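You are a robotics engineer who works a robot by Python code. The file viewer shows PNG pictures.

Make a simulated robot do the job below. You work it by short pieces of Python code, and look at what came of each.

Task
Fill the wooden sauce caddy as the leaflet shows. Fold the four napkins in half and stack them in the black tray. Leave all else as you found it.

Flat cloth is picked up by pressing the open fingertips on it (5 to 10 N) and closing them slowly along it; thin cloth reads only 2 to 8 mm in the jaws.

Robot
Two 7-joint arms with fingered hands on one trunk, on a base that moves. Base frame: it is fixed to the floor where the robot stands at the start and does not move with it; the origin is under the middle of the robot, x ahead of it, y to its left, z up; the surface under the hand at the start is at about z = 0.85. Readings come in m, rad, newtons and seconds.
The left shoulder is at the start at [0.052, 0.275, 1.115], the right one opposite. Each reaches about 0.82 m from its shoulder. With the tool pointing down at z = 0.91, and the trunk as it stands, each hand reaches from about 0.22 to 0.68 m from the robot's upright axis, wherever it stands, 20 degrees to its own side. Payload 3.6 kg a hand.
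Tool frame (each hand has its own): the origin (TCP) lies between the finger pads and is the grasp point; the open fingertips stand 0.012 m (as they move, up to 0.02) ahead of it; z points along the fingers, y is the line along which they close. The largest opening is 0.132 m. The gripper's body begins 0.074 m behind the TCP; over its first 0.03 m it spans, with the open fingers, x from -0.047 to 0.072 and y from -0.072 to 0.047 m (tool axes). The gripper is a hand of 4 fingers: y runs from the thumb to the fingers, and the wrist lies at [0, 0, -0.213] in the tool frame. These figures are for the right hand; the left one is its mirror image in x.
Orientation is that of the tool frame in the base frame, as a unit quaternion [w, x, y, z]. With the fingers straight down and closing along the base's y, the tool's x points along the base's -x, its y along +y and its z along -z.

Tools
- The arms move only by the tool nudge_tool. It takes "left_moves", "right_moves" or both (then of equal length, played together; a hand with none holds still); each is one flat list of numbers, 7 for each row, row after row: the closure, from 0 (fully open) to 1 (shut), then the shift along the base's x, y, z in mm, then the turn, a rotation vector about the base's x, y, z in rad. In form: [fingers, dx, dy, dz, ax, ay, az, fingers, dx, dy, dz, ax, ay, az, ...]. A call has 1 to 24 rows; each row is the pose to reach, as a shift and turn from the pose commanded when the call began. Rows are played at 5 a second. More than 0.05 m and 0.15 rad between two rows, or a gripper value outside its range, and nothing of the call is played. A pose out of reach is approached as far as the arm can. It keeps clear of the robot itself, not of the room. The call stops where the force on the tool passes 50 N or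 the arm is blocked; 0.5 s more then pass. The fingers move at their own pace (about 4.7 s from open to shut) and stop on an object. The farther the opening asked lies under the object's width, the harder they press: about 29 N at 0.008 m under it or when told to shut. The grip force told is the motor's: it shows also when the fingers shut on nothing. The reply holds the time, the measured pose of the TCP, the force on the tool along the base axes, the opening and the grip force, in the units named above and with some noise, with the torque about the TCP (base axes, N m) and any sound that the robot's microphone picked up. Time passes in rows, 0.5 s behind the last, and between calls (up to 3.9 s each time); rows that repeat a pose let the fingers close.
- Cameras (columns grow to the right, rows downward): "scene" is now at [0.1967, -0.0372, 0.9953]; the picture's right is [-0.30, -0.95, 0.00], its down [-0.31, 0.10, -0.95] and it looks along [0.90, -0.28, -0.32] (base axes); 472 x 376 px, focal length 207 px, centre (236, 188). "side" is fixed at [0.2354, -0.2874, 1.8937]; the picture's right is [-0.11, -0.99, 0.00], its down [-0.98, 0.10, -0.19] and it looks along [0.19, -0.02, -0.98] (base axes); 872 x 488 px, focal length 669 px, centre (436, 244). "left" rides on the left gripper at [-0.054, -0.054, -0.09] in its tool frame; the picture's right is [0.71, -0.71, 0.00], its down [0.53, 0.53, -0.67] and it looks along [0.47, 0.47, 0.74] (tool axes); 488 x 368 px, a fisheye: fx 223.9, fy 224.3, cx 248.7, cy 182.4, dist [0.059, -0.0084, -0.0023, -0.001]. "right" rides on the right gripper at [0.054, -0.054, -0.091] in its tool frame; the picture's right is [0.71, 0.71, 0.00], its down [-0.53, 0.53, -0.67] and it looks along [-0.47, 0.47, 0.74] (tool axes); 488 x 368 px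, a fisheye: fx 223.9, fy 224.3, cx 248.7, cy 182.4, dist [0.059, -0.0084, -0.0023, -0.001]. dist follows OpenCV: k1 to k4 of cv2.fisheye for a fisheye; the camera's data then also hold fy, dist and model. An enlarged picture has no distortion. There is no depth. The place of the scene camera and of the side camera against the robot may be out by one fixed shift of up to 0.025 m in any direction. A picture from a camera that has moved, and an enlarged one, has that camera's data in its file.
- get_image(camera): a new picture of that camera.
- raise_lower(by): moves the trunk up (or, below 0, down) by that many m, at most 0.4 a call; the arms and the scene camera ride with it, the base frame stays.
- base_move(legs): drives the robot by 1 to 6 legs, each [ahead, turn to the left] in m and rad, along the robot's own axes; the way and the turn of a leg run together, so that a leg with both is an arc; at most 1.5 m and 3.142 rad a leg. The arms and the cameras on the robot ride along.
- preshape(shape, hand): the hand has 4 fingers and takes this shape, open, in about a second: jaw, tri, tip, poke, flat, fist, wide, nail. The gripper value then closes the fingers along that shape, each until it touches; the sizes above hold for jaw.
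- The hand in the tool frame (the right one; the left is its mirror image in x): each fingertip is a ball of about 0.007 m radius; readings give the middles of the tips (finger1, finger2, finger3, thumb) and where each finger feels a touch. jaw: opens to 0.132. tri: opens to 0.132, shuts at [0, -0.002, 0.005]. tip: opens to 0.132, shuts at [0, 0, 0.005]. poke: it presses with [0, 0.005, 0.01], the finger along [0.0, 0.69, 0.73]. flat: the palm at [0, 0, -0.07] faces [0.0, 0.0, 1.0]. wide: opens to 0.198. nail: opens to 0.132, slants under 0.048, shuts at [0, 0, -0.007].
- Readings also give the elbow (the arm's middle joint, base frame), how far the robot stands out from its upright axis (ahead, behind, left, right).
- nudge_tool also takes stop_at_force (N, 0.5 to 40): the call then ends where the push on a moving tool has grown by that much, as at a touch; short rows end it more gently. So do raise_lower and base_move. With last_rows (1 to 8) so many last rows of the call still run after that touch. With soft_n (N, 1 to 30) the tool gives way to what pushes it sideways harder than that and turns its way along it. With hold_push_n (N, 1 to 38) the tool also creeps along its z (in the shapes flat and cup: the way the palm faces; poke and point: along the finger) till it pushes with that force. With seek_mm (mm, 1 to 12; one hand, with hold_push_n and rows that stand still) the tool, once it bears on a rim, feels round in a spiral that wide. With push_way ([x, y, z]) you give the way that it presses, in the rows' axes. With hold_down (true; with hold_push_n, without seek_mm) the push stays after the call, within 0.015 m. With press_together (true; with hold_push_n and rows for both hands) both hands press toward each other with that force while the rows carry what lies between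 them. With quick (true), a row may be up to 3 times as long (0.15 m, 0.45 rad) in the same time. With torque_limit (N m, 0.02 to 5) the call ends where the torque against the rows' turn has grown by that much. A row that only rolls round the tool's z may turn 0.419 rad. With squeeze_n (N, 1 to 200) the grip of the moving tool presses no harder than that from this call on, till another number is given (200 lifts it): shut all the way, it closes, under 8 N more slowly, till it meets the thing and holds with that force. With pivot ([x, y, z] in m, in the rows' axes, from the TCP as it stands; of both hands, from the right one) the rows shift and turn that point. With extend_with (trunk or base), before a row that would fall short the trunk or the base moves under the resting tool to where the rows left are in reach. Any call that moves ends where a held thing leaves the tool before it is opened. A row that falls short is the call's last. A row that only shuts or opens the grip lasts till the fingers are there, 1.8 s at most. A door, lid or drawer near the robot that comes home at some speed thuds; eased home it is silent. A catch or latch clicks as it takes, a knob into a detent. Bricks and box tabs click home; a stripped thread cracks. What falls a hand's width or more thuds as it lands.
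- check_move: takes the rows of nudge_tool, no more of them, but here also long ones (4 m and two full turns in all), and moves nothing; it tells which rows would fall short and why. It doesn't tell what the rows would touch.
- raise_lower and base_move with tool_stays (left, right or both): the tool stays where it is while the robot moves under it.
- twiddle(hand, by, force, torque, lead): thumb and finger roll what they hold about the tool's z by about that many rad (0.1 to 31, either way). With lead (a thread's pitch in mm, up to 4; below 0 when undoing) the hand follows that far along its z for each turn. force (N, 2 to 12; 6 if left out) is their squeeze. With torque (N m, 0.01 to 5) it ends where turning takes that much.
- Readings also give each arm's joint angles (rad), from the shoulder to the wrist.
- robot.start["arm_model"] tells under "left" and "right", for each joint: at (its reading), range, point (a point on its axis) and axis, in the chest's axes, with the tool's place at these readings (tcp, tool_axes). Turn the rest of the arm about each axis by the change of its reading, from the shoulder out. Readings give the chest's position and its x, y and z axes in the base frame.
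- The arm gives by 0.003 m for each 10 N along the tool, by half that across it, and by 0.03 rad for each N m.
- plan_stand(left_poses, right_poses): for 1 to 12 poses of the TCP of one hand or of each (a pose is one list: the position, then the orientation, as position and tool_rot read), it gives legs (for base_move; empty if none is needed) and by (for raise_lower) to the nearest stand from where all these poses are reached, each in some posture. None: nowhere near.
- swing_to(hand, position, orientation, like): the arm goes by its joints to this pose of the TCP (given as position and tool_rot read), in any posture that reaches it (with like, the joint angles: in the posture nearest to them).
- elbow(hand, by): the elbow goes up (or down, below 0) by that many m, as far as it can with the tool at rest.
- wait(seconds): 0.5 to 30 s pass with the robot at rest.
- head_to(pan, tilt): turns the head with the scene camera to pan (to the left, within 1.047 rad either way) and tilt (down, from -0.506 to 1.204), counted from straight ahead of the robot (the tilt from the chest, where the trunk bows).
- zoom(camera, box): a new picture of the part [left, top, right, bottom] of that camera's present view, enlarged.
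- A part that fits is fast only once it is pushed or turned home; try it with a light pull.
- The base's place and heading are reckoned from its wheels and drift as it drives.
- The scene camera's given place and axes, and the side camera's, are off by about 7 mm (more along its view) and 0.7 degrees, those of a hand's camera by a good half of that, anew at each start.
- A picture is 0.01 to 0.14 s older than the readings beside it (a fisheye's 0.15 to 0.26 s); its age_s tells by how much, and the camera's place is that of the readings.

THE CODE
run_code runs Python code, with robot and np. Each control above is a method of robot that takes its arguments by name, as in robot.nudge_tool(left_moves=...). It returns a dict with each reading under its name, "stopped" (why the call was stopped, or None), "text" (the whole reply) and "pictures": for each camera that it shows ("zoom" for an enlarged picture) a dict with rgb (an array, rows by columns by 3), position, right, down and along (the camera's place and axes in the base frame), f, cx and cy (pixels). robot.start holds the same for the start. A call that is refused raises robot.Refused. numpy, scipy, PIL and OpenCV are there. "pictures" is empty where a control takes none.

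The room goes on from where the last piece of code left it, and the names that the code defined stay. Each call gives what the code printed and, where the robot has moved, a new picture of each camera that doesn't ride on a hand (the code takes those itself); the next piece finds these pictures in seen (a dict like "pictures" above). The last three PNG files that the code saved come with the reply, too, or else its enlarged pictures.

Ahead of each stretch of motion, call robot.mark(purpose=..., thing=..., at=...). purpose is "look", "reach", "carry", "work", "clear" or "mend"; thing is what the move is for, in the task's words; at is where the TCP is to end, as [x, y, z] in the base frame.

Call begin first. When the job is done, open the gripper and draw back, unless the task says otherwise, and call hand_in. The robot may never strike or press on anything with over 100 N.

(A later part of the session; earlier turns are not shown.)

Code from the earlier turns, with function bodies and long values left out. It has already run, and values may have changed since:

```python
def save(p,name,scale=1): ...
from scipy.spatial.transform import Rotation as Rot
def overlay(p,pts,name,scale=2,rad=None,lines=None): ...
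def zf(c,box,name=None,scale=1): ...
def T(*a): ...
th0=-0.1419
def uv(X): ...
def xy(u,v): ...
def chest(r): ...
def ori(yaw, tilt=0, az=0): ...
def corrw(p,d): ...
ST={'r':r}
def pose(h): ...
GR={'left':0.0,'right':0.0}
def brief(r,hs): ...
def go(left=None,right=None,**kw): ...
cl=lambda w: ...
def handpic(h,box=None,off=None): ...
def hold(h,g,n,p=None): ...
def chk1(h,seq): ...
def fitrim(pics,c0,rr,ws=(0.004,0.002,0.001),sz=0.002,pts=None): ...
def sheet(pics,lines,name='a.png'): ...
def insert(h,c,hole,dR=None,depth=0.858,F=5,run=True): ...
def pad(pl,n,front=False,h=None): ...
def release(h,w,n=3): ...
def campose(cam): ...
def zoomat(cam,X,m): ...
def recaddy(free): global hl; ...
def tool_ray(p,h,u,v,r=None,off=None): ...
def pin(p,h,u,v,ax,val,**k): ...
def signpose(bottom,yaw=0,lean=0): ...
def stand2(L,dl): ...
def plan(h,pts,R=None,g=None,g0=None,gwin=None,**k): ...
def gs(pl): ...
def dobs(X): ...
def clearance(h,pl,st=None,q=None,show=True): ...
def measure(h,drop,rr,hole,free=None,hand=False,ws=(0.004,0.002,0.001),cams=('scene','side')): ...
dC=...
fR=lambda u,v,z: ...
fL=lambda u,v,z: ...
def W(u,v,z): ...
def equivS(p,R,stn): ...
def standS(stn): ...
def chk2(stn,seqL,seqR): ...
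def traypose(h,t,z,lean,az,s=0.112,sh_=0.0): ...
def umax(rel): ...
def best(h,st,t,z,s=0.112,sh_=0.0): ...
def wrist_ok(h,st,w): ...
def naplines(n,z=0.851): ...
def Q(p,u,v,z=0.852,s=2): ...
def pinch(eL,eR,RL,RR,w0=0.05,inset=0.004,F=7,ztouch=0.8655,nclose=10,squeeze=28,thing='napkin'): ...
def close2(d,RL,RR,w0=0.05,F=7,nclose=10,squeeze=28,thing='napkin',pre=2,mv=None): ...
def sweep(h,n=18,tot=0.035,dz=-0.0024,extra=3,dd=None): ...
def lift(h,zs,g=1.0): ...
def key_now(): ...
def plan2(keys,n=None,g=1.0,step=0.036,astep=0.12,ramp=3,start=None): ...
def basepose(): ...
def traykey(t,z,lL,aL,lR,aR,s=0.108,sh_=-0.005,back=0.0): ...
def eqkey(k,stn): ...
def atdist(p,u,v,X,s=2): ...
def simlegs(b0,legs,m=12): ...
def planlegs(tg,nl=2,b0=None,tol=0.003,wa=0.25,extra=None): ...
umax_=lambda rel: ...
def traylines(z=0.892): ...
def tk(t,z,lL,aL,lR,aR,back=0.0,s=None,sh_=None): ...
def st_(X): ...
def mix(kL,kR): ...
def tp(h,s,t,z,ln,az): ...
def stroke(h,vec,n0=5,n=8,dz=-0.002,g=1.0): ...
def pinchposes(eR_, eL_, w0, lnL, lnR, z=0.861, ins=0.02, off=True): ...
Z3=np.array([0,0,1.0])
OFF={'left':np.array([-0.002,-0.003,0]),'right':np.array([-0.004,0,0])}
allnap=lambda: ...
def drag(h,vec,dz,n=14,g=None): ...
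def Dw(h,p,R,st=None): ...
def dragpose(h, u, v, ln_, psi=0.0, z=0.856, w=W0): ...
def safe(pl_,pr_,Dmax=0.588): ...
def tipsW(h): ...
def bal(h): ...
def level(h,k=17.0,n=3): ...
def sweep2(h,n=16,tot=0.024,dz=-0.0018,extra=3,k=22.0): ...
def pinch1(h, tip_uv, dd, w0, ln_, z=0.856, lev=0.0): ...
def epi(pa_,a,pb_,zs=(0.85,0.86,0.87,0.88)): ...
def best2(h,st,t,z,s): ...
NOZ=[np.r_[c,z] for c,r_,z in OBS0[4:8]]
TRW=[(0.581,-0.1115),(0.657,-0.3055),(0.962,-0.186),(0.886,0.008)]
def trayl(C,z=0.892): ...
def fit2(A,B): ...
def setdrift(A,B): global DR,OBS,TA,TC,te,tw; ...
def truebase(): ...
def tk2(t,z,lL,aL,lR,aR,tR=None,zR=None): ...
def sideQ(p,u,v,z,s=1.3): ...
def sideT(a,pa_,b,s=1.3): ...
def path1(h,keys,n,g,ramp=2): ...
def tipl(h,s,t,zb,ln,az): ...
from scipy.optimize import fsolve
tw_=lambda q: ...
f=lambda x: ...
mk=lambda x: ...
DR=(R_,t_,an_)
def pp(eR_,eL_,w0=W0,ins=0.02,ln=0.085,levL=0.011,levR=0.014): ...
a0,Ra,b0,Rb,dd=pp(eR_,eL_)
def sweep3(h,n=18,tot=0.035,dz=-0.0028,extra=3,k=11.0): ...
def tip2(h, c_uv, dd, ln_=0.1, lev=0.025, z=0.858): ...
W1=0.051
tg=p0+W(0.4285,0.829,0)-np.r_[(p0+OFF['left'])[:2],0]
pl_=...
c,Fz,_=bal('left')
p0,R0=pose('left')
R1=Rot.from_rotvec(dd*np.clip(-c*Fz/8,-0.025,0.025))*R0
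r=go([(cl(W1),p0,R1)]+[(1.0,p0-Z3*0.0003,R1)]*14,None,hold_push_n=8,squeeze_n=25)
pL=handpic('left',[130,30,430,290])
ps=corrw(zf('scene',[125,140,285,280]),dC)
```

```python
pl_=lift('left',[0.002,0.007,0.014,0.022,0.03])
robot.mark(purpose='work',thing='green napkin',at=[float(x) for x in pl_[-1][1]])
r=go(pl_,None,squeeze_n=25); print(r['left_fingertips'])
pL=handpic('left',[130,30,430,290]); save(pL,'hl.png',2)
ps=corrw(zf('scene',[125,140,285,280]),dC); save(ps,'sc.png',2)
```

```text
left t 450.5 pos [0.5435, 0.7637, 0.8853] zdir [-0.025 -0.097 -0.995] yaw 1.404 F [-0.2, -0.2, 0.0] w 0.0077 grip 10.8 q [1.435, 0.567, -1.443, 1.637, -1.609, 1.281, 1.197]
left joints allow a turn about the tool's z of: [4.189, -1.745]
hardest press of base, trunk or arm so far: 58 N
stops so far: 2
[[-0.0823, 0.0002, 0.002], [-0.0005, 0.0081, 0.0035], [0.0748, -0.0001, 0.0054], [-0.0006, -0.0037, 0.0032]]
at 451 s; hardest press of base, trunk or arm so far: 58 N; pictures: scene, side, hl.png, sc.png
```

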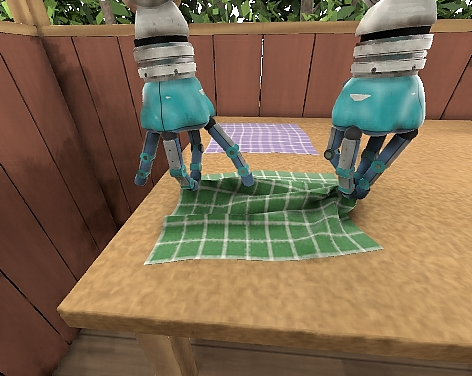

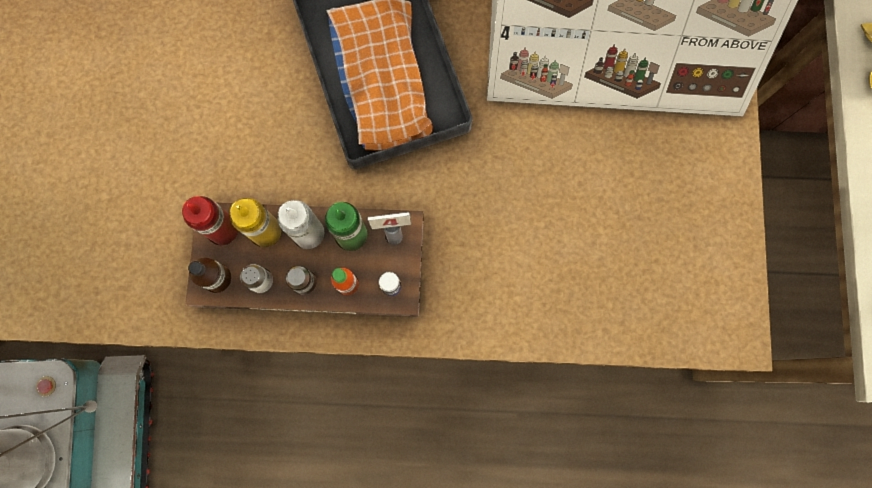

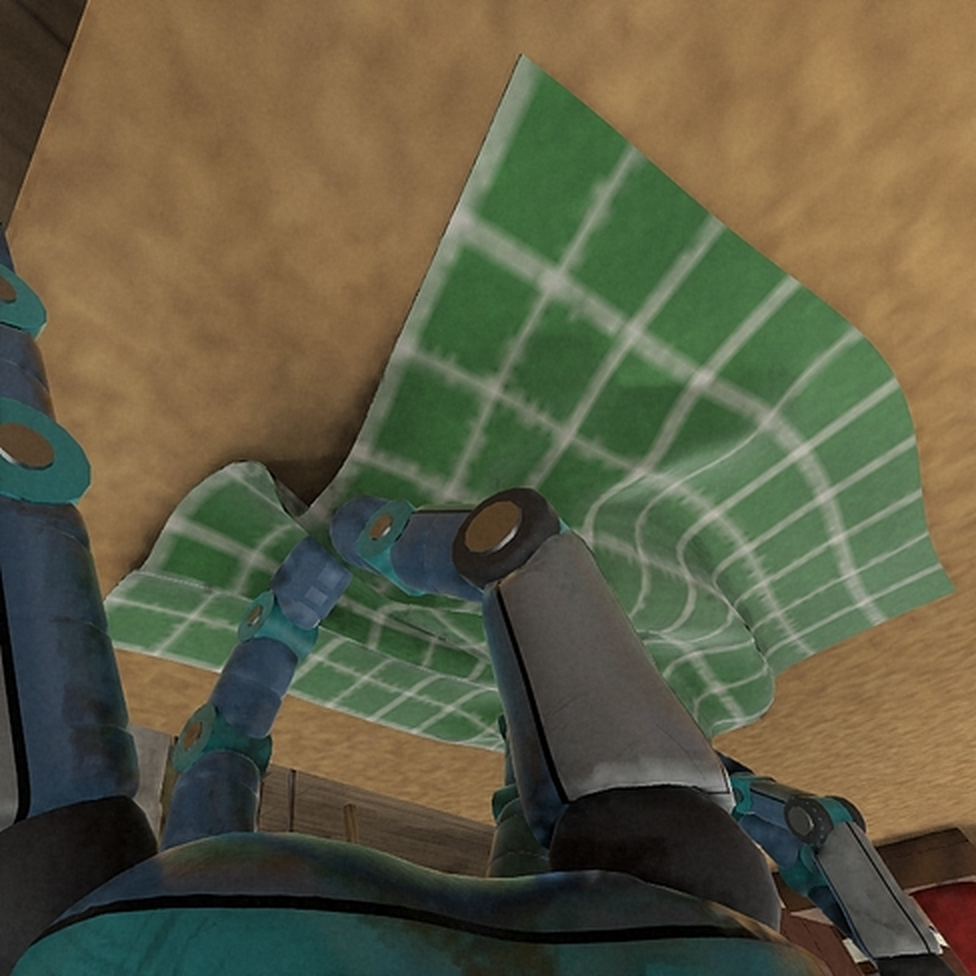

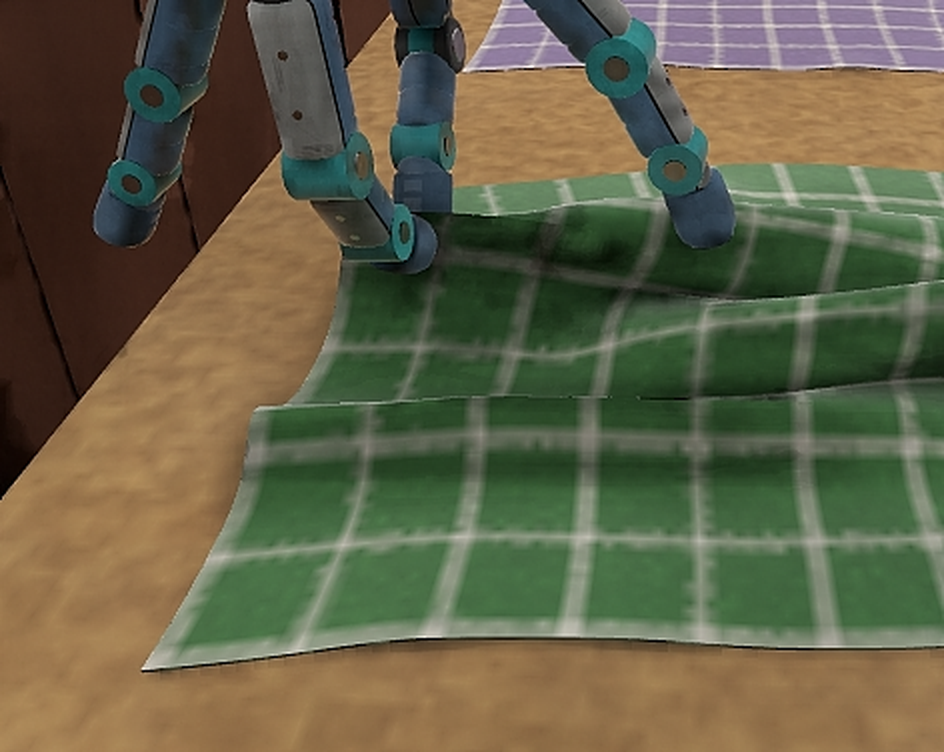

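```python
k0=key_now(); cen=(k0[0]+k0[2])/2; e_=(k0[0]-k0[2])*[1,1,0]; print(np.linalg.norm(e_)); e_/=np.linalg.norm(e_); psi=np.arctan2(e_[1],e_[0]); azi=np.arctan2(-e_[1],-e_[0])
RL1=ori(psi+0.3,0.22,azi); RL2=ori(psi+0.3,0.1,azi); RR2=ori(psi-np.pi/2+3*np.pi/4,0.0,0)
k1=(np.r_[k0[0][:2],0.92],RL1,np.r_[k0[2][:2],0.905],k0[3])
k2=(np.r_[(cen+e_*0.108)[:2],1.02],RL2,np.r_[(cen-e_*0.108)[:2],1.02],RR2)
pl_,pr_=plan2([k1,k2],n=13)
if safe(pl_,pr_):
    robot.mark(purpose='work',thing='green napkin',at=[float(x) for x in pl_[-1][1]])
    r=go(pl_,pr_)
    pL=handpic('left'); save(pL,'hl.png',2)
    pR=handpic('right'); save(pR,'hr.png',2)
    ps=corrw(zf('scene',[120,20,400,240]),dC); save(ps,'sc.png',2)
```

```text
0.21643624927446886
left Dmax 0.455 q2min 0.57 clear [0.66  0.645 0.745 0.675] g 1.0 1.0
right Dmax 0.41 q2min 0.8 clear [0.44  0.439 0.465 0.235] g 1.0 1.0
every row is in reach
left t 453.9 pos [0.5436, 0.7632, 1.0199] zdir [-0.016 -0.101 -0.995] yaw 1.762 F [-0.5, 0.0, -0.2] w 0.0074 grip 11.1 q [1.628, 0.653, -1.29, 1.677, -1.403, 1.471, 1.567]
right t 453.9 pos [0.52, 0.5489, 1.0195] zdir [-0.004 -0.    -1.   ] yaw 2.253 F [-0.2, 0.2, -0.2] w 0.0053 grip 24.9 q [1.51, 0.935, -1.211, 1.929, -1.442, 1.597, 0.609]
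left joints allow a turn about the tool's z of: [4.538, -1.396]
right joints allow a turn about the tool's z of: [2.443, -3.491]
hardest press of base, trunk or arm so far: 58 N
stops so far: 2
at 455 s; hardest press of base, trunk or arm so far: 58 N; pictures: scene, side, hl.png, hr.png, sc.png
```

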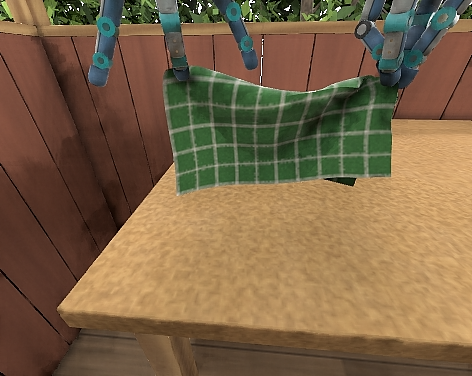

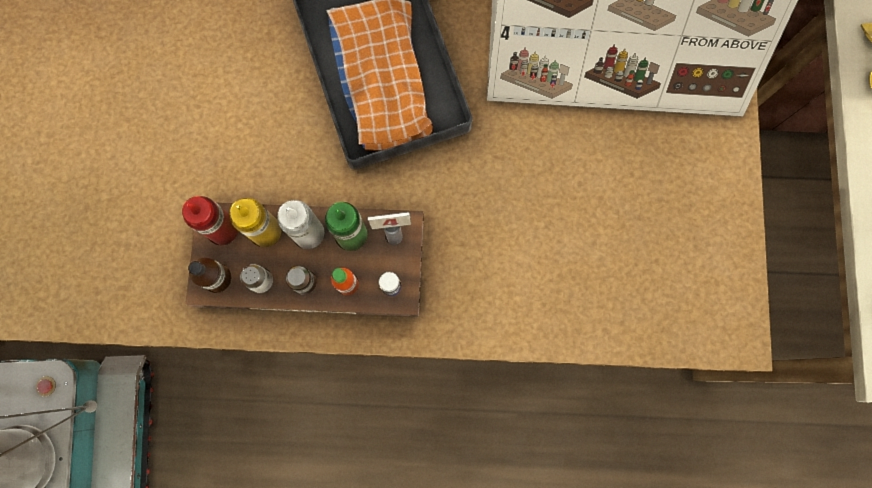

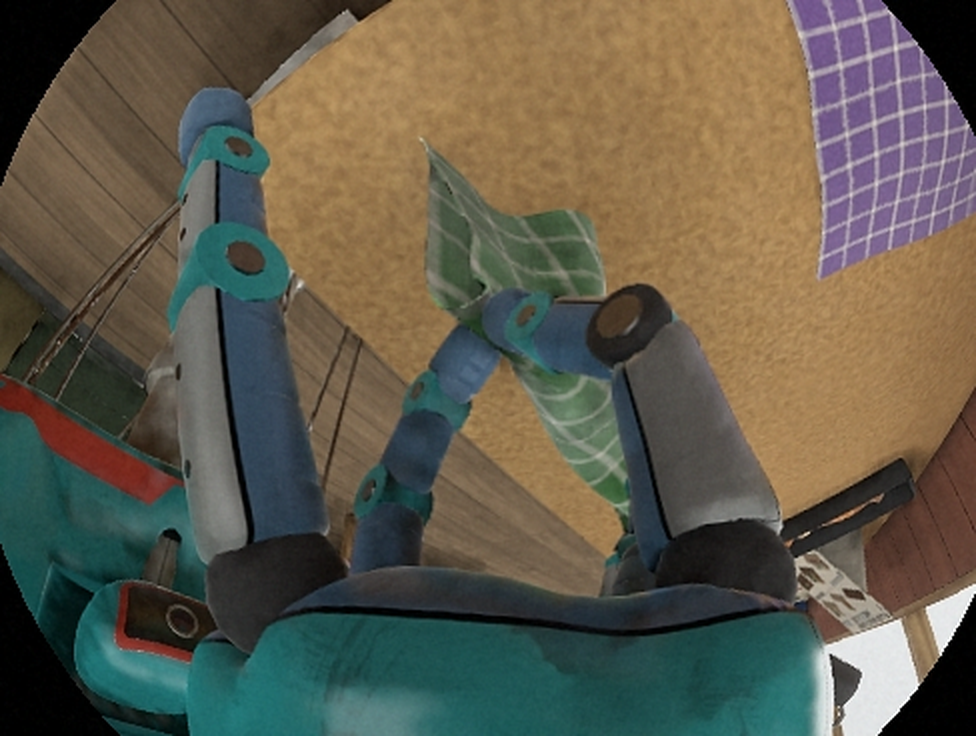

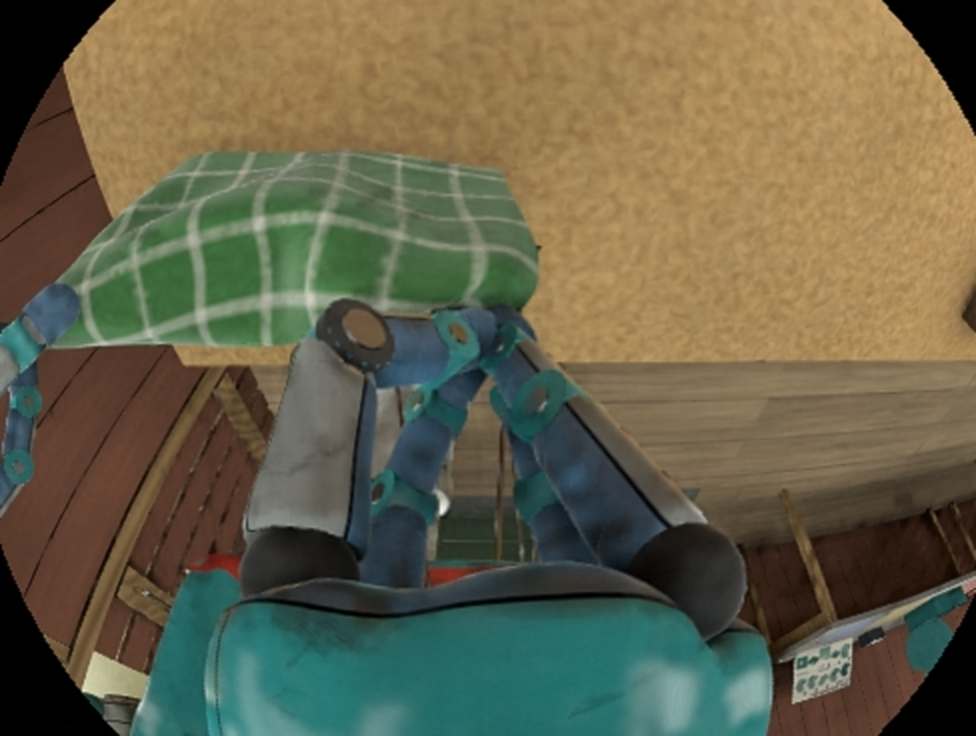

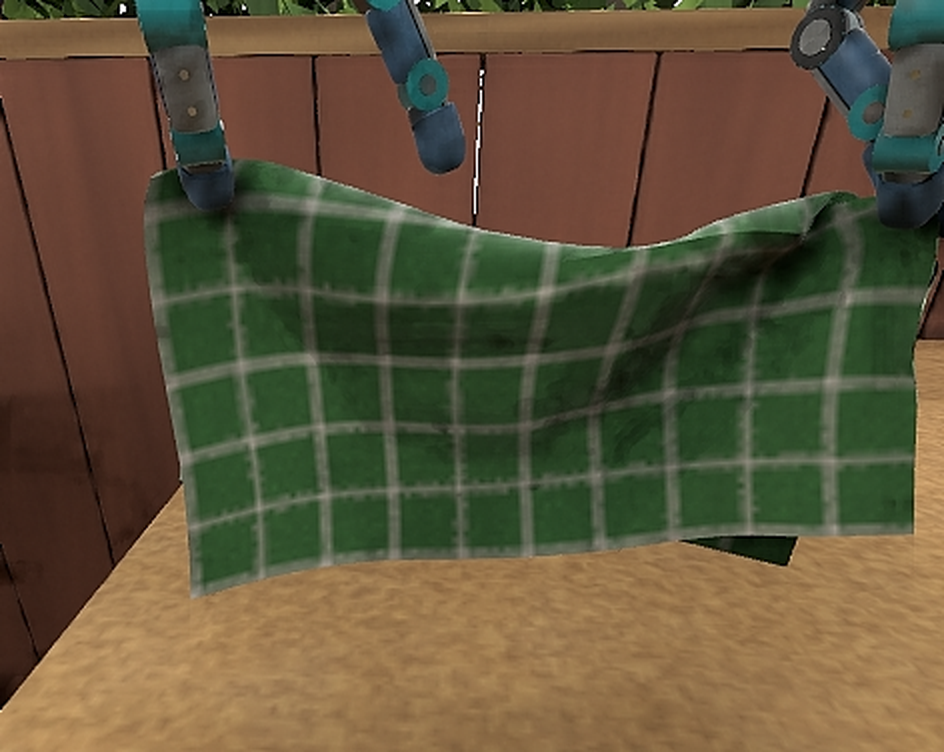

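```python
a,Ra,b,Rb=key_now(); e_=(a-b)/np.linalg.norm(a-b); n_=np.array([e_[1],-e_[0],0])
def rel(X): return np.round([(X-b)@e_,(X-b)@n_,b[2]-X[2]],3)
for nm,A in(('near left',((ps,2,192,598),(pL,2,420,137))),('near right',((ps,2,913,534),(pR,2,541,246))),('far right',((ps,2,789,567),(pR,2,503,172))),('far left',((pL,2,588,213),(pR,2,200,153)))):
    X,e=T(*A); print(nm,rel(X),e)
print(np.linalg.norm(a-b))
p2=handpic('left',[180,50,340,200]); save(p2,'hl.png',2)
p3=handpic('right',[20,50,290,200]); save(p3,'hr.png',2)
```

```text
near left [ 0.231 -0.028  0.144] [0.1 0.1]
near right [-0.021 -0.025  0.106] [1.1 1.1]
far right [-0.002  0.003  0.136] [0.2 0.2]
far left [0.158 0.03  0.128] [1.2 1.2]
0.21559594152024283
at 455 s; hardest press of base, trunk or arm so far: 58 N; pictures: hl.png, hr.png
```

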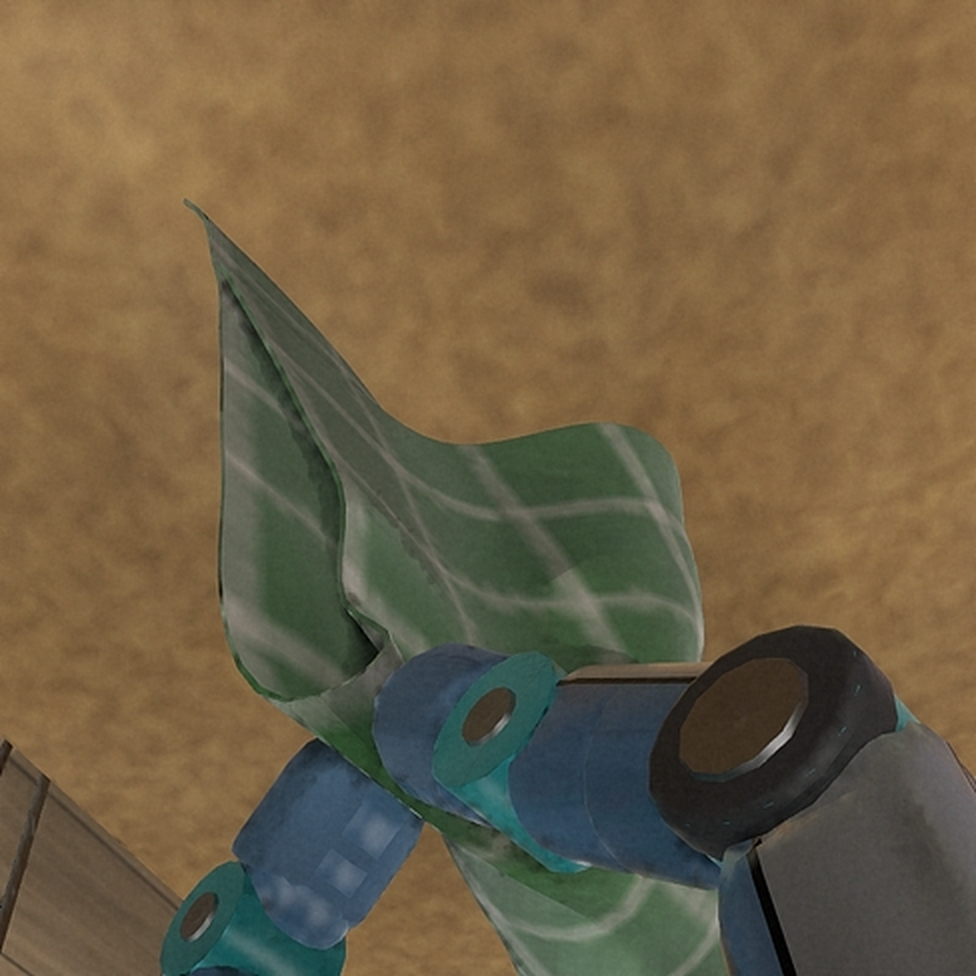

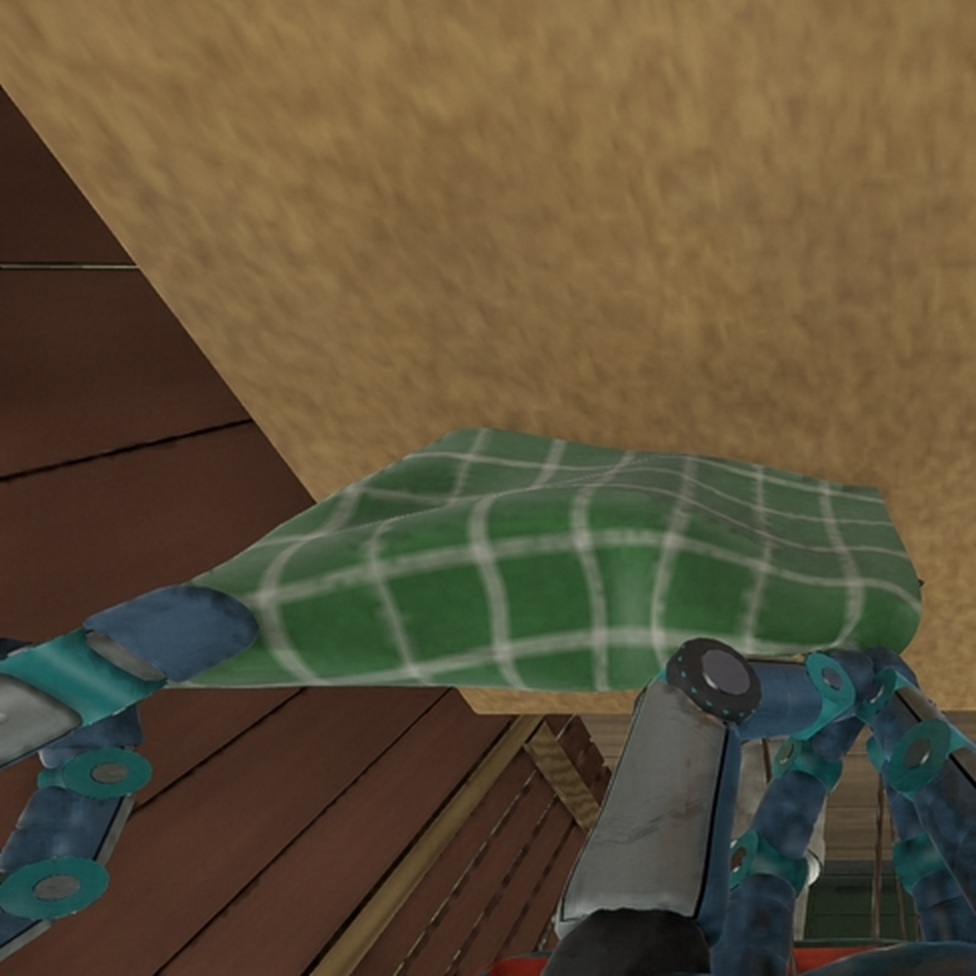

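```python
YL0=0.6434981633974483; YLn=YL0+np.pi/4+0.3
SL,SR=0.101,-0.123; TS=(0.1415,-0.1889,-0.0751)
def back_(k,d): 
    v=-d*np.array([np.cos(th0+TS[2]),np.sin(th0+TS[2]),0]); return (k[0]+v,k[1],k[2]+v,k[3])
for stn in (TS,(0.1415,-0.22,-0.0751),(0.135,-0.22,-0.12),(0.15,-0.25,0.0)):
    st=standS(stn); print(stn,[(best2('left',st,t,z,SL),best2('right',st,t,z,SR)) for t,z in((-0.07,1.0),(-0.01,0.95),(0.06,0.89))])
kc=eqkey(back_(tk2(-0.04,1.20,0.45,-0.25,0.2,0.35),0.1),TS)
pl_,pr_=plan2([kc],n=16); print(safe(pl_,pr_))
b0_=truebase()
mk=lambda x:[[-0.11,0],[0,x[0]],[x[1],0],[0,-0.13-b0_[2]-x[0]]]
x=fsolve(lambda x: simlegs(b0_,mk(x))[-1][:2]-[-0.07,-0.165],[-1.6,0.85]); legs=np.round(mk(x),3).tolist(); print(legs); S=simlegs(b0_,legs,m=2); print(np.c_[S,umax_(S[:,2])].round(3))
```

```text
(0.1415, -0.1889, -0.0751) [((0.8, -0.35), (0.0, 0.35)), ((0.6, -0.3), (0.0, 0.35)), ((0.4, -0.2), (0.08, 0.85))]
(0.1415, -0.22, -0.0751) [((0.76, -0.3), (0.04, 0.45)), ((0.56, -0.25), (0.08, 0.55)), ((0.36, -0.15), (0.2, 0.95))]
(0.135, -0.22, -0.12) [((0.72, -0.3), (0.12, 0.45)), ((0.52, -0.25), (0.16, 0.6)), ((0.36, -0.15), (0.32, 0.9))]
(0.15, -0.25, 0.0) [((0.8, -0.25), (0.0, 0.35)), ((0.6, -0.15), (0.04, 0.4)), ((0.44, -0.1), (0.2, 1.0))]
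left Dmax 0.563 q2min 0.59 clear [0.668 0.65  0.77  0.705] g 1.0 1.0
right Dmax 0.501 q2min 0.52 clear [0.448 0.444 0.478 0.26 ] g 1.0 1.0
every row is in reach
True
[[-0.11, 0.0], [0.0, -1.623], [0.877, 0.0], [0.0, 1.421]]
[[-0.033  0.708  0.072  0.141]
 [-0.088  0.704  0.072  0.141]
 [-0.077  0.733 -0.739  0.064]
 [-0.048  0.746 -1.551  0.026]
 [-0.04   0.308 -1.551  0.026]
 [-0.031 -0.13  -1.551  0.026]
 [-0.057 -0.141 -0.84   0.051]
 [-0.07  -0.165 -0.13   0.132]]
at 455 s; hardest press of base, trunk or arm so far: 58 N; pictures: scene, side
```

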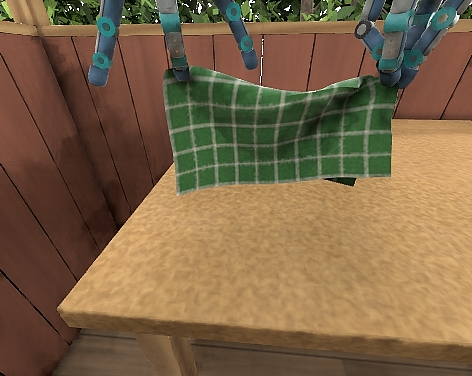

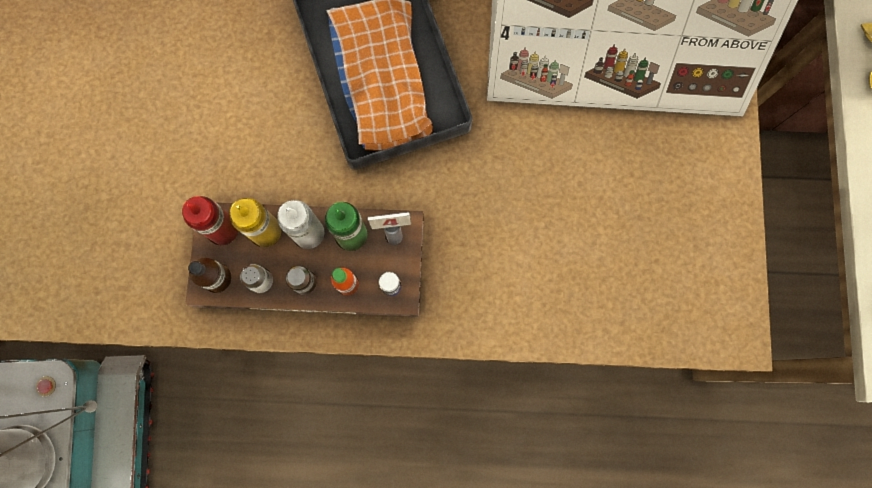

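```python
robot.mark(purpose='carry',thing='green napkin',at=[float(x) for x in pl_[-1][1]])
r=go(pl_,pr_); print(r['chest position'])
pL=handpic('left',[180,50,340,200]); save(pL,'hl.png',2)
pR=handpic('right',[20,30,330,250]); save(pR,'hr.png',2)
if not r['stopped'] and r['left_gripper_width']>0.003:
    legs[2][0]=0.89
    robot.mark(purpose='carry',thing='green napkin',at=[float(x) for x in W(0.56,-0.11,1.2)])
    r=robot.base_move(legs=legs); ST['r']=r; brief(r,['left','right']); print(basepose(),truebase())
    r=robot.head_to(pan=0.1,tilt=0.3); ST['r']=r
    ps=corrw(zf('scene',[110,0,400,260]),dC); save(ps,'sc.png',2)
```

```text
left t 458.1 pos [0.7527, 0.8259, 1.1999] zdir [ 0.429 -0.079 -0.9  ] yaw 0.715 F [-0.6, 0.0, 0.1] w 0.0074 grip 11.2 q [1.881, 0.593, -1.244, 0.934, -1.6, 1.487, -0.03]
right t 458.1 pos [0.5548, 0.7244, 1.2003] zdir [ 0.185  0.081 -0.98 ] yaw 1.232 F [0.0, 0.2, -0.1] w 0.0051 grip 25.7 q [1.99, 0.517, -1.166, 1.381, -1.328, 1.682, 1.653]
left joints allow a turn about the tool's z of: [2.967, -2.967]
right joints allow a turn about the tool's z of: [1.396, -4.538]
hardest press of base, trunk or arm so far: 58 N
stops so far: 2
[0.1129, 0.7215, 1.1686]
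left t 472.6 pos [0.5847, -0.2335, 1.1994] zdir [ 0.402 -0.168 -0.9  ] yaw 0.5 F [-0.6, 0.0, -0.2] w 0.0066 grip 11.2 q [1.88, 0.595, -1.243, 0.934, -1.599, 1.487, -0.033]
right t 472.6 pos [0.3692, -0.2928, 1.2] zdir [ 0.196  0.038 -0.98 ] yaw 1.02 F [0.0, 0.0, -0.3] w 0.0051 grip 24.8 q [1.99, 0.518, -1.168, 1.382, -1.326, 1.684, 1.651]
hardest press of base, trunk or arm so far: 58 N
stops so far: 2
[-0.0406 -0.207  -0.0931] [-0.0709 -0.2186 -0.1457]
at 474 s; hardest press of base, trunk or arm so far: 58 N; pictures: scene, side, hl.png, hr.png, sc.png
```

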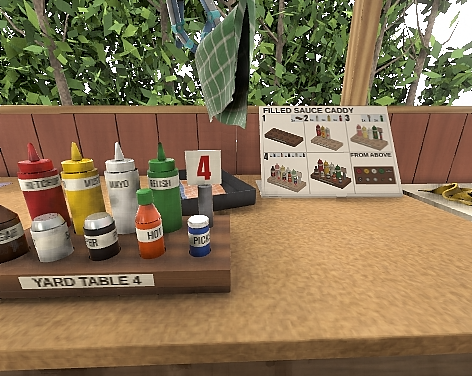

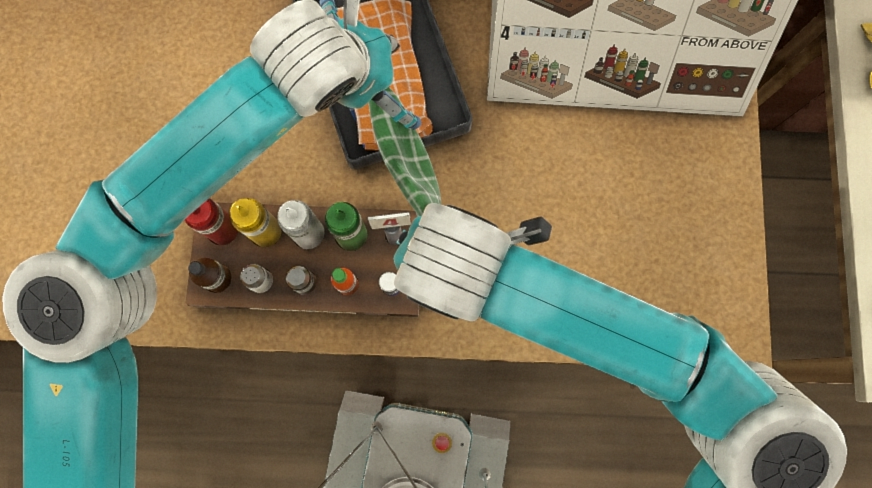

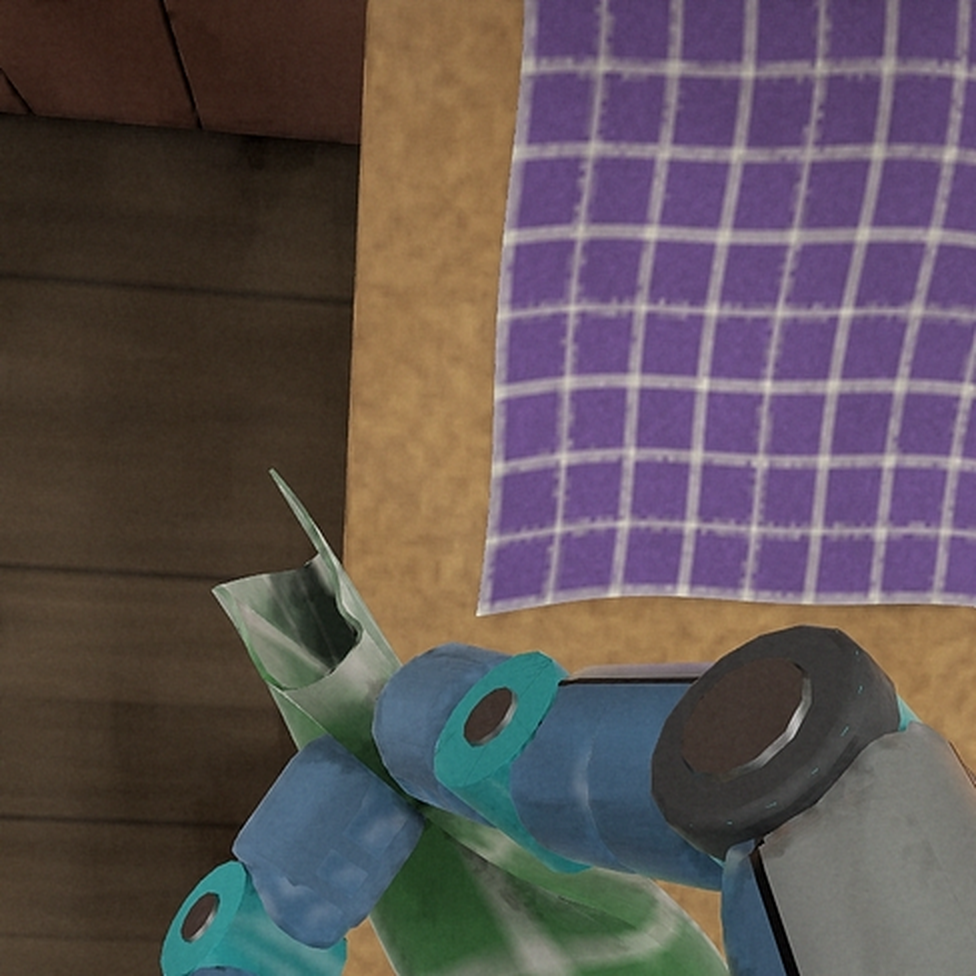

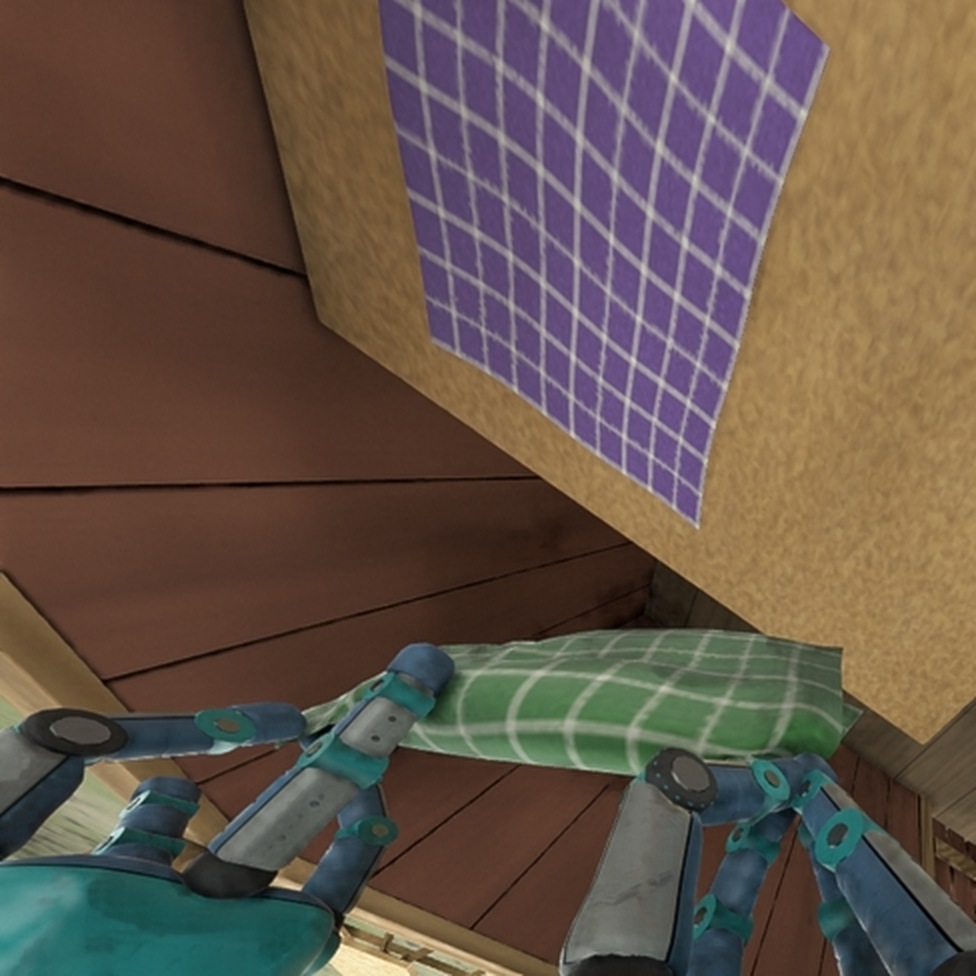

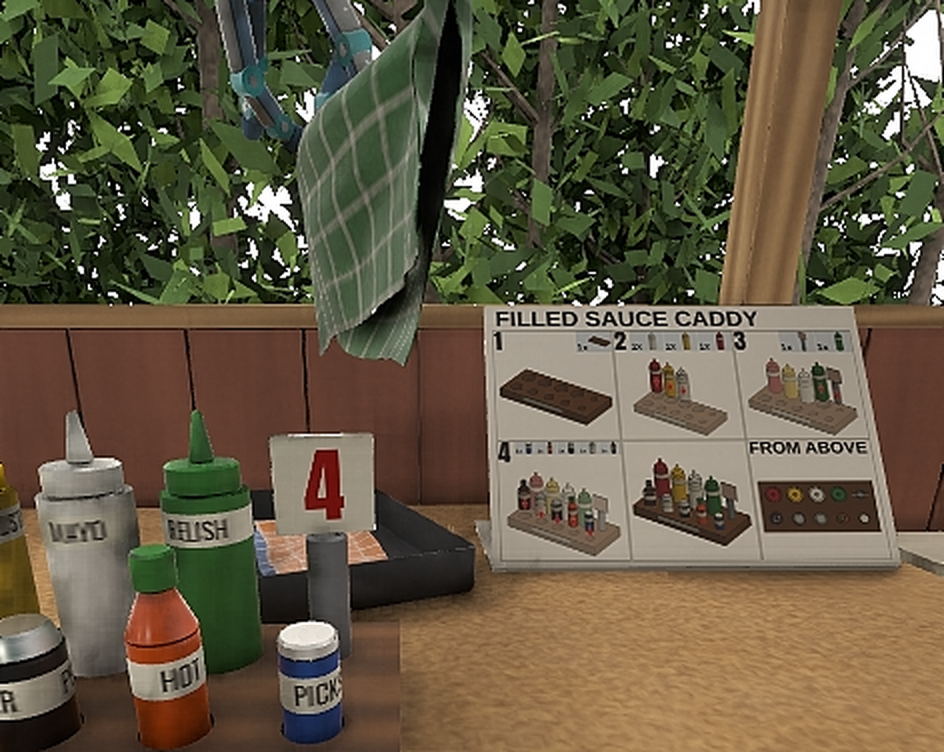

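```python
pL=handpic('left',[120,0,470,220]); overlay(pL,None,'hl.png',2,lines=trayl([DR[0]@p+DR[1] for p in TRW]))
pR=handpic('right',[60,0,380,220]); overlay(pR,[np.r_[xy(*(DR[0]@uv(n)+DR[1])),n[2]] for n in NOZ],'hr.png',2,lines=trayl([DR[0]@p+DR[1] for p in TRW]))
overlay(ps,[np.r_[xy(*(DR[0]@uv(n)+DR[1])),n[2]] for n in NOZ],'sc.png',2,lines=trayl([DR[0]@p+DR[1] for p in TRW]))
```

```text
at 476 s; hardest press of base, trunk or arm so far: 58 N; pictures: hl.png, hr.png, sc.png
```

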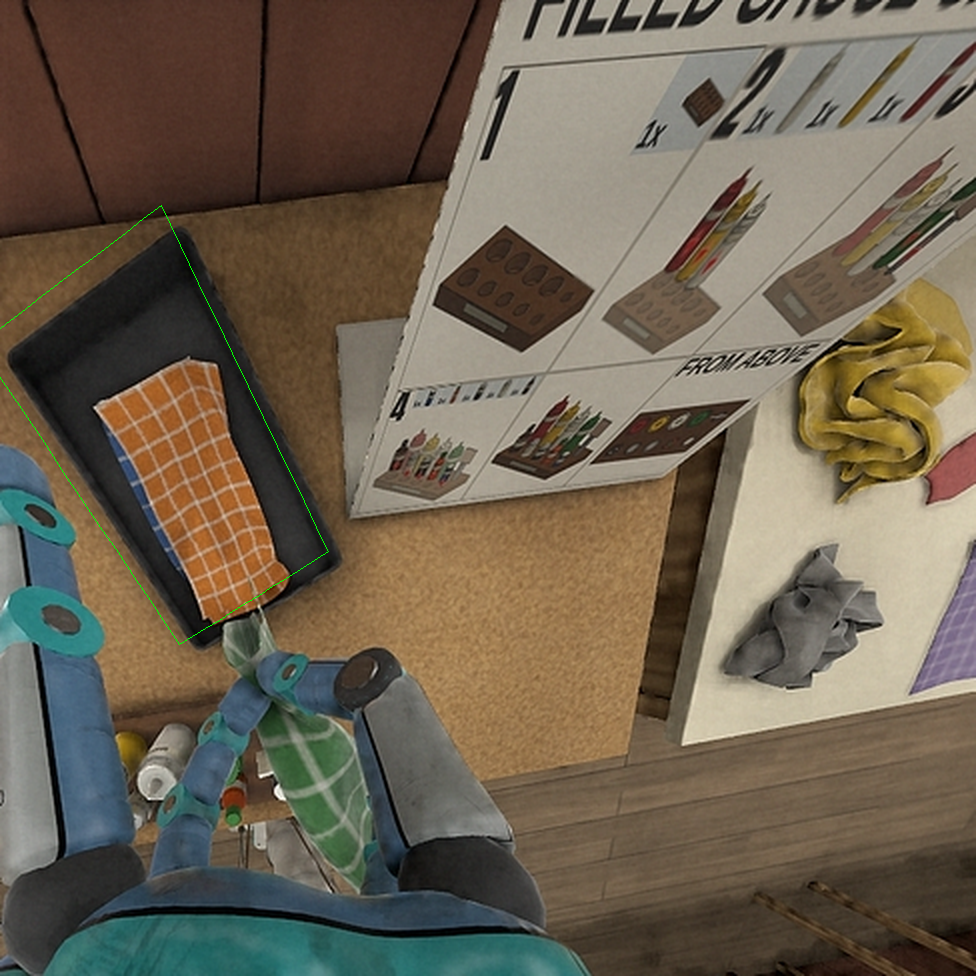

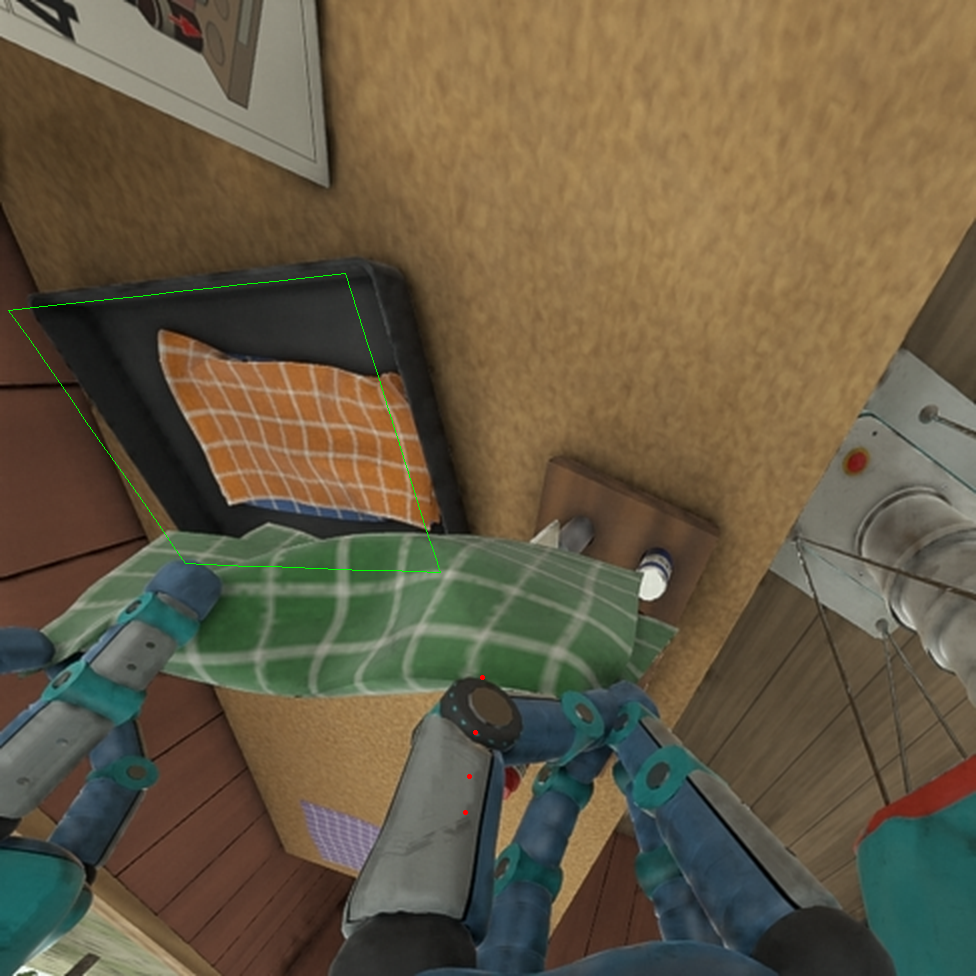

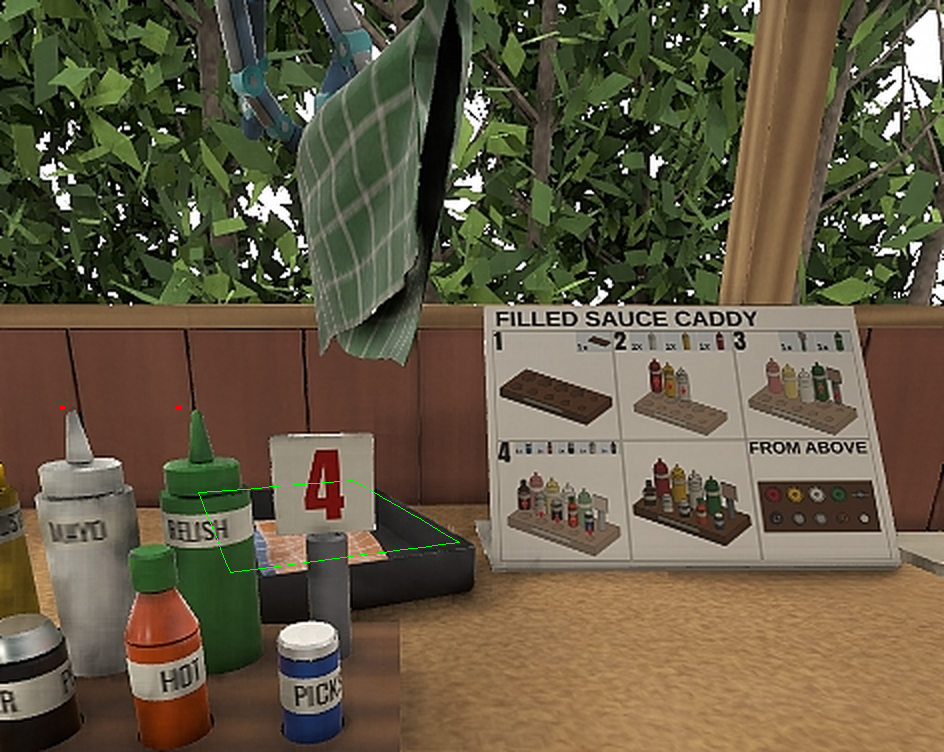

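```python
obs=[Q(pL,197,653,0.891),Q(pL,347,559,0.891),Q(pL,180,220,0.891),Q(pL,3,354,0.891)]
print(np.round(obs,3),Q(pR,376,258,0.891))
setdrift(TRW,obs)
b0_=truebase()
for a_ in (-0.06,-0.03,0,0.03):
    for L in (0.17,0.18): e=simlegs(b0_,[[L,a_]])[-1]; print(L,a_,e.round(3),umax_(e[2]).round(3))
```

```text
[[ 0.592 -0.085]
 [ 0.681 -0.278]
 [ 0.98  -0.135]
 [ 0.895  0.05 ]] [ 0.669  -0.2717]
rot 0.0576 TC [ 0.7871 -0.1119] res [[-2.6, 1.2], [-0.8, -2.9], [0.5, 3.0], [2.9, -1.3]]
true base [-0.0615 -0.1998 -0.1457]
0.17 -0.06 [ 0.106 -0.227 -0.206] 0.122
0.18 -0.06 [ 0.116 -0.229 -0.206] 0.122
0.17 -0.03 [ 0.106 -0.226 -0.176] 0.126
0.18 -0.03 [ 0.116 -0.227 -0.176] 0.126
0.17 0 [ 0.107 -0.225 -0.146] 0.13
0.18 0 [ 0.117 -0.226 -0.146] 0.13
0.17 0.03 [ 0.107 -0.223 -0.116] 0.134
0.18 0.03 [ 0.117 -0.224 -0.116] 0.134
at 476 s; hardest press of base, trunk or arm so far: 58 N; pictures: none, as the robot has not moved
```

```python
robot.mark(purpose='carry',thing='green napkin',at=[float(x) for x in W(0.79,-0.16,1.2)])
r=robot.base_move(legs=[[0.182,0.012]]); ST['r']=r; brief(r,['left','right']); print(truebase())
pL=handpic('left',[120,30,400,250]); overlay(pL,None,'hl.png',2,lines=trayl([DR[0]@p+DR[1] for p in TRW]))
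pR=handpic('right',[60,0,380,220]); overlay(pR,None,'hr.png',2,lines=trayl([DR[0]@p+DR[1] for p in TRW]))
st=chest(ST['r']); print([(best2('left',st,t,z,SL),best2('right',st,t,z,SR)) for t,z in((-0.07,1.0),(-0.01,0.95),(0.06,0.89))])
```

```text
left t 477.8 pos [0.7653, -0.2644, 1.1986] zdir [ 0.402 -0.164 -0.901] yaw 0.513 F [-0.2, 0.5, 0.0] w 0.0066 grip 11.2 q [1.88, 0.593, -1.243, 0.932, -1.599, 1.487, -0.035]
right t 477.8 pos [0.5509, -0.326, 1.199] zdir [ 0.193  0.04  -0.98 ] yaw 1.032 F [-0.3, -0.1, 0.0] w 0.0051 grip 25.0 q [1.988, 0.518, -1.168, 1.382, -1.326, 1.684, 1.649]
hardest press of base, trunk or arm so far: 58 N
stops so far: 2
[ 0.1217 -0.2226 -0.1317]
[((0.72, -0.25), (0.12, 0.5)), ((0.52, -0.15), (0.16, 0.65)), ((0.36, -0.1), (0.32, 0.95))]
at 479 s; hardest press of base, trunk or arm so far: 58 N; pictures: scene, side, hl.png, hr.png
```

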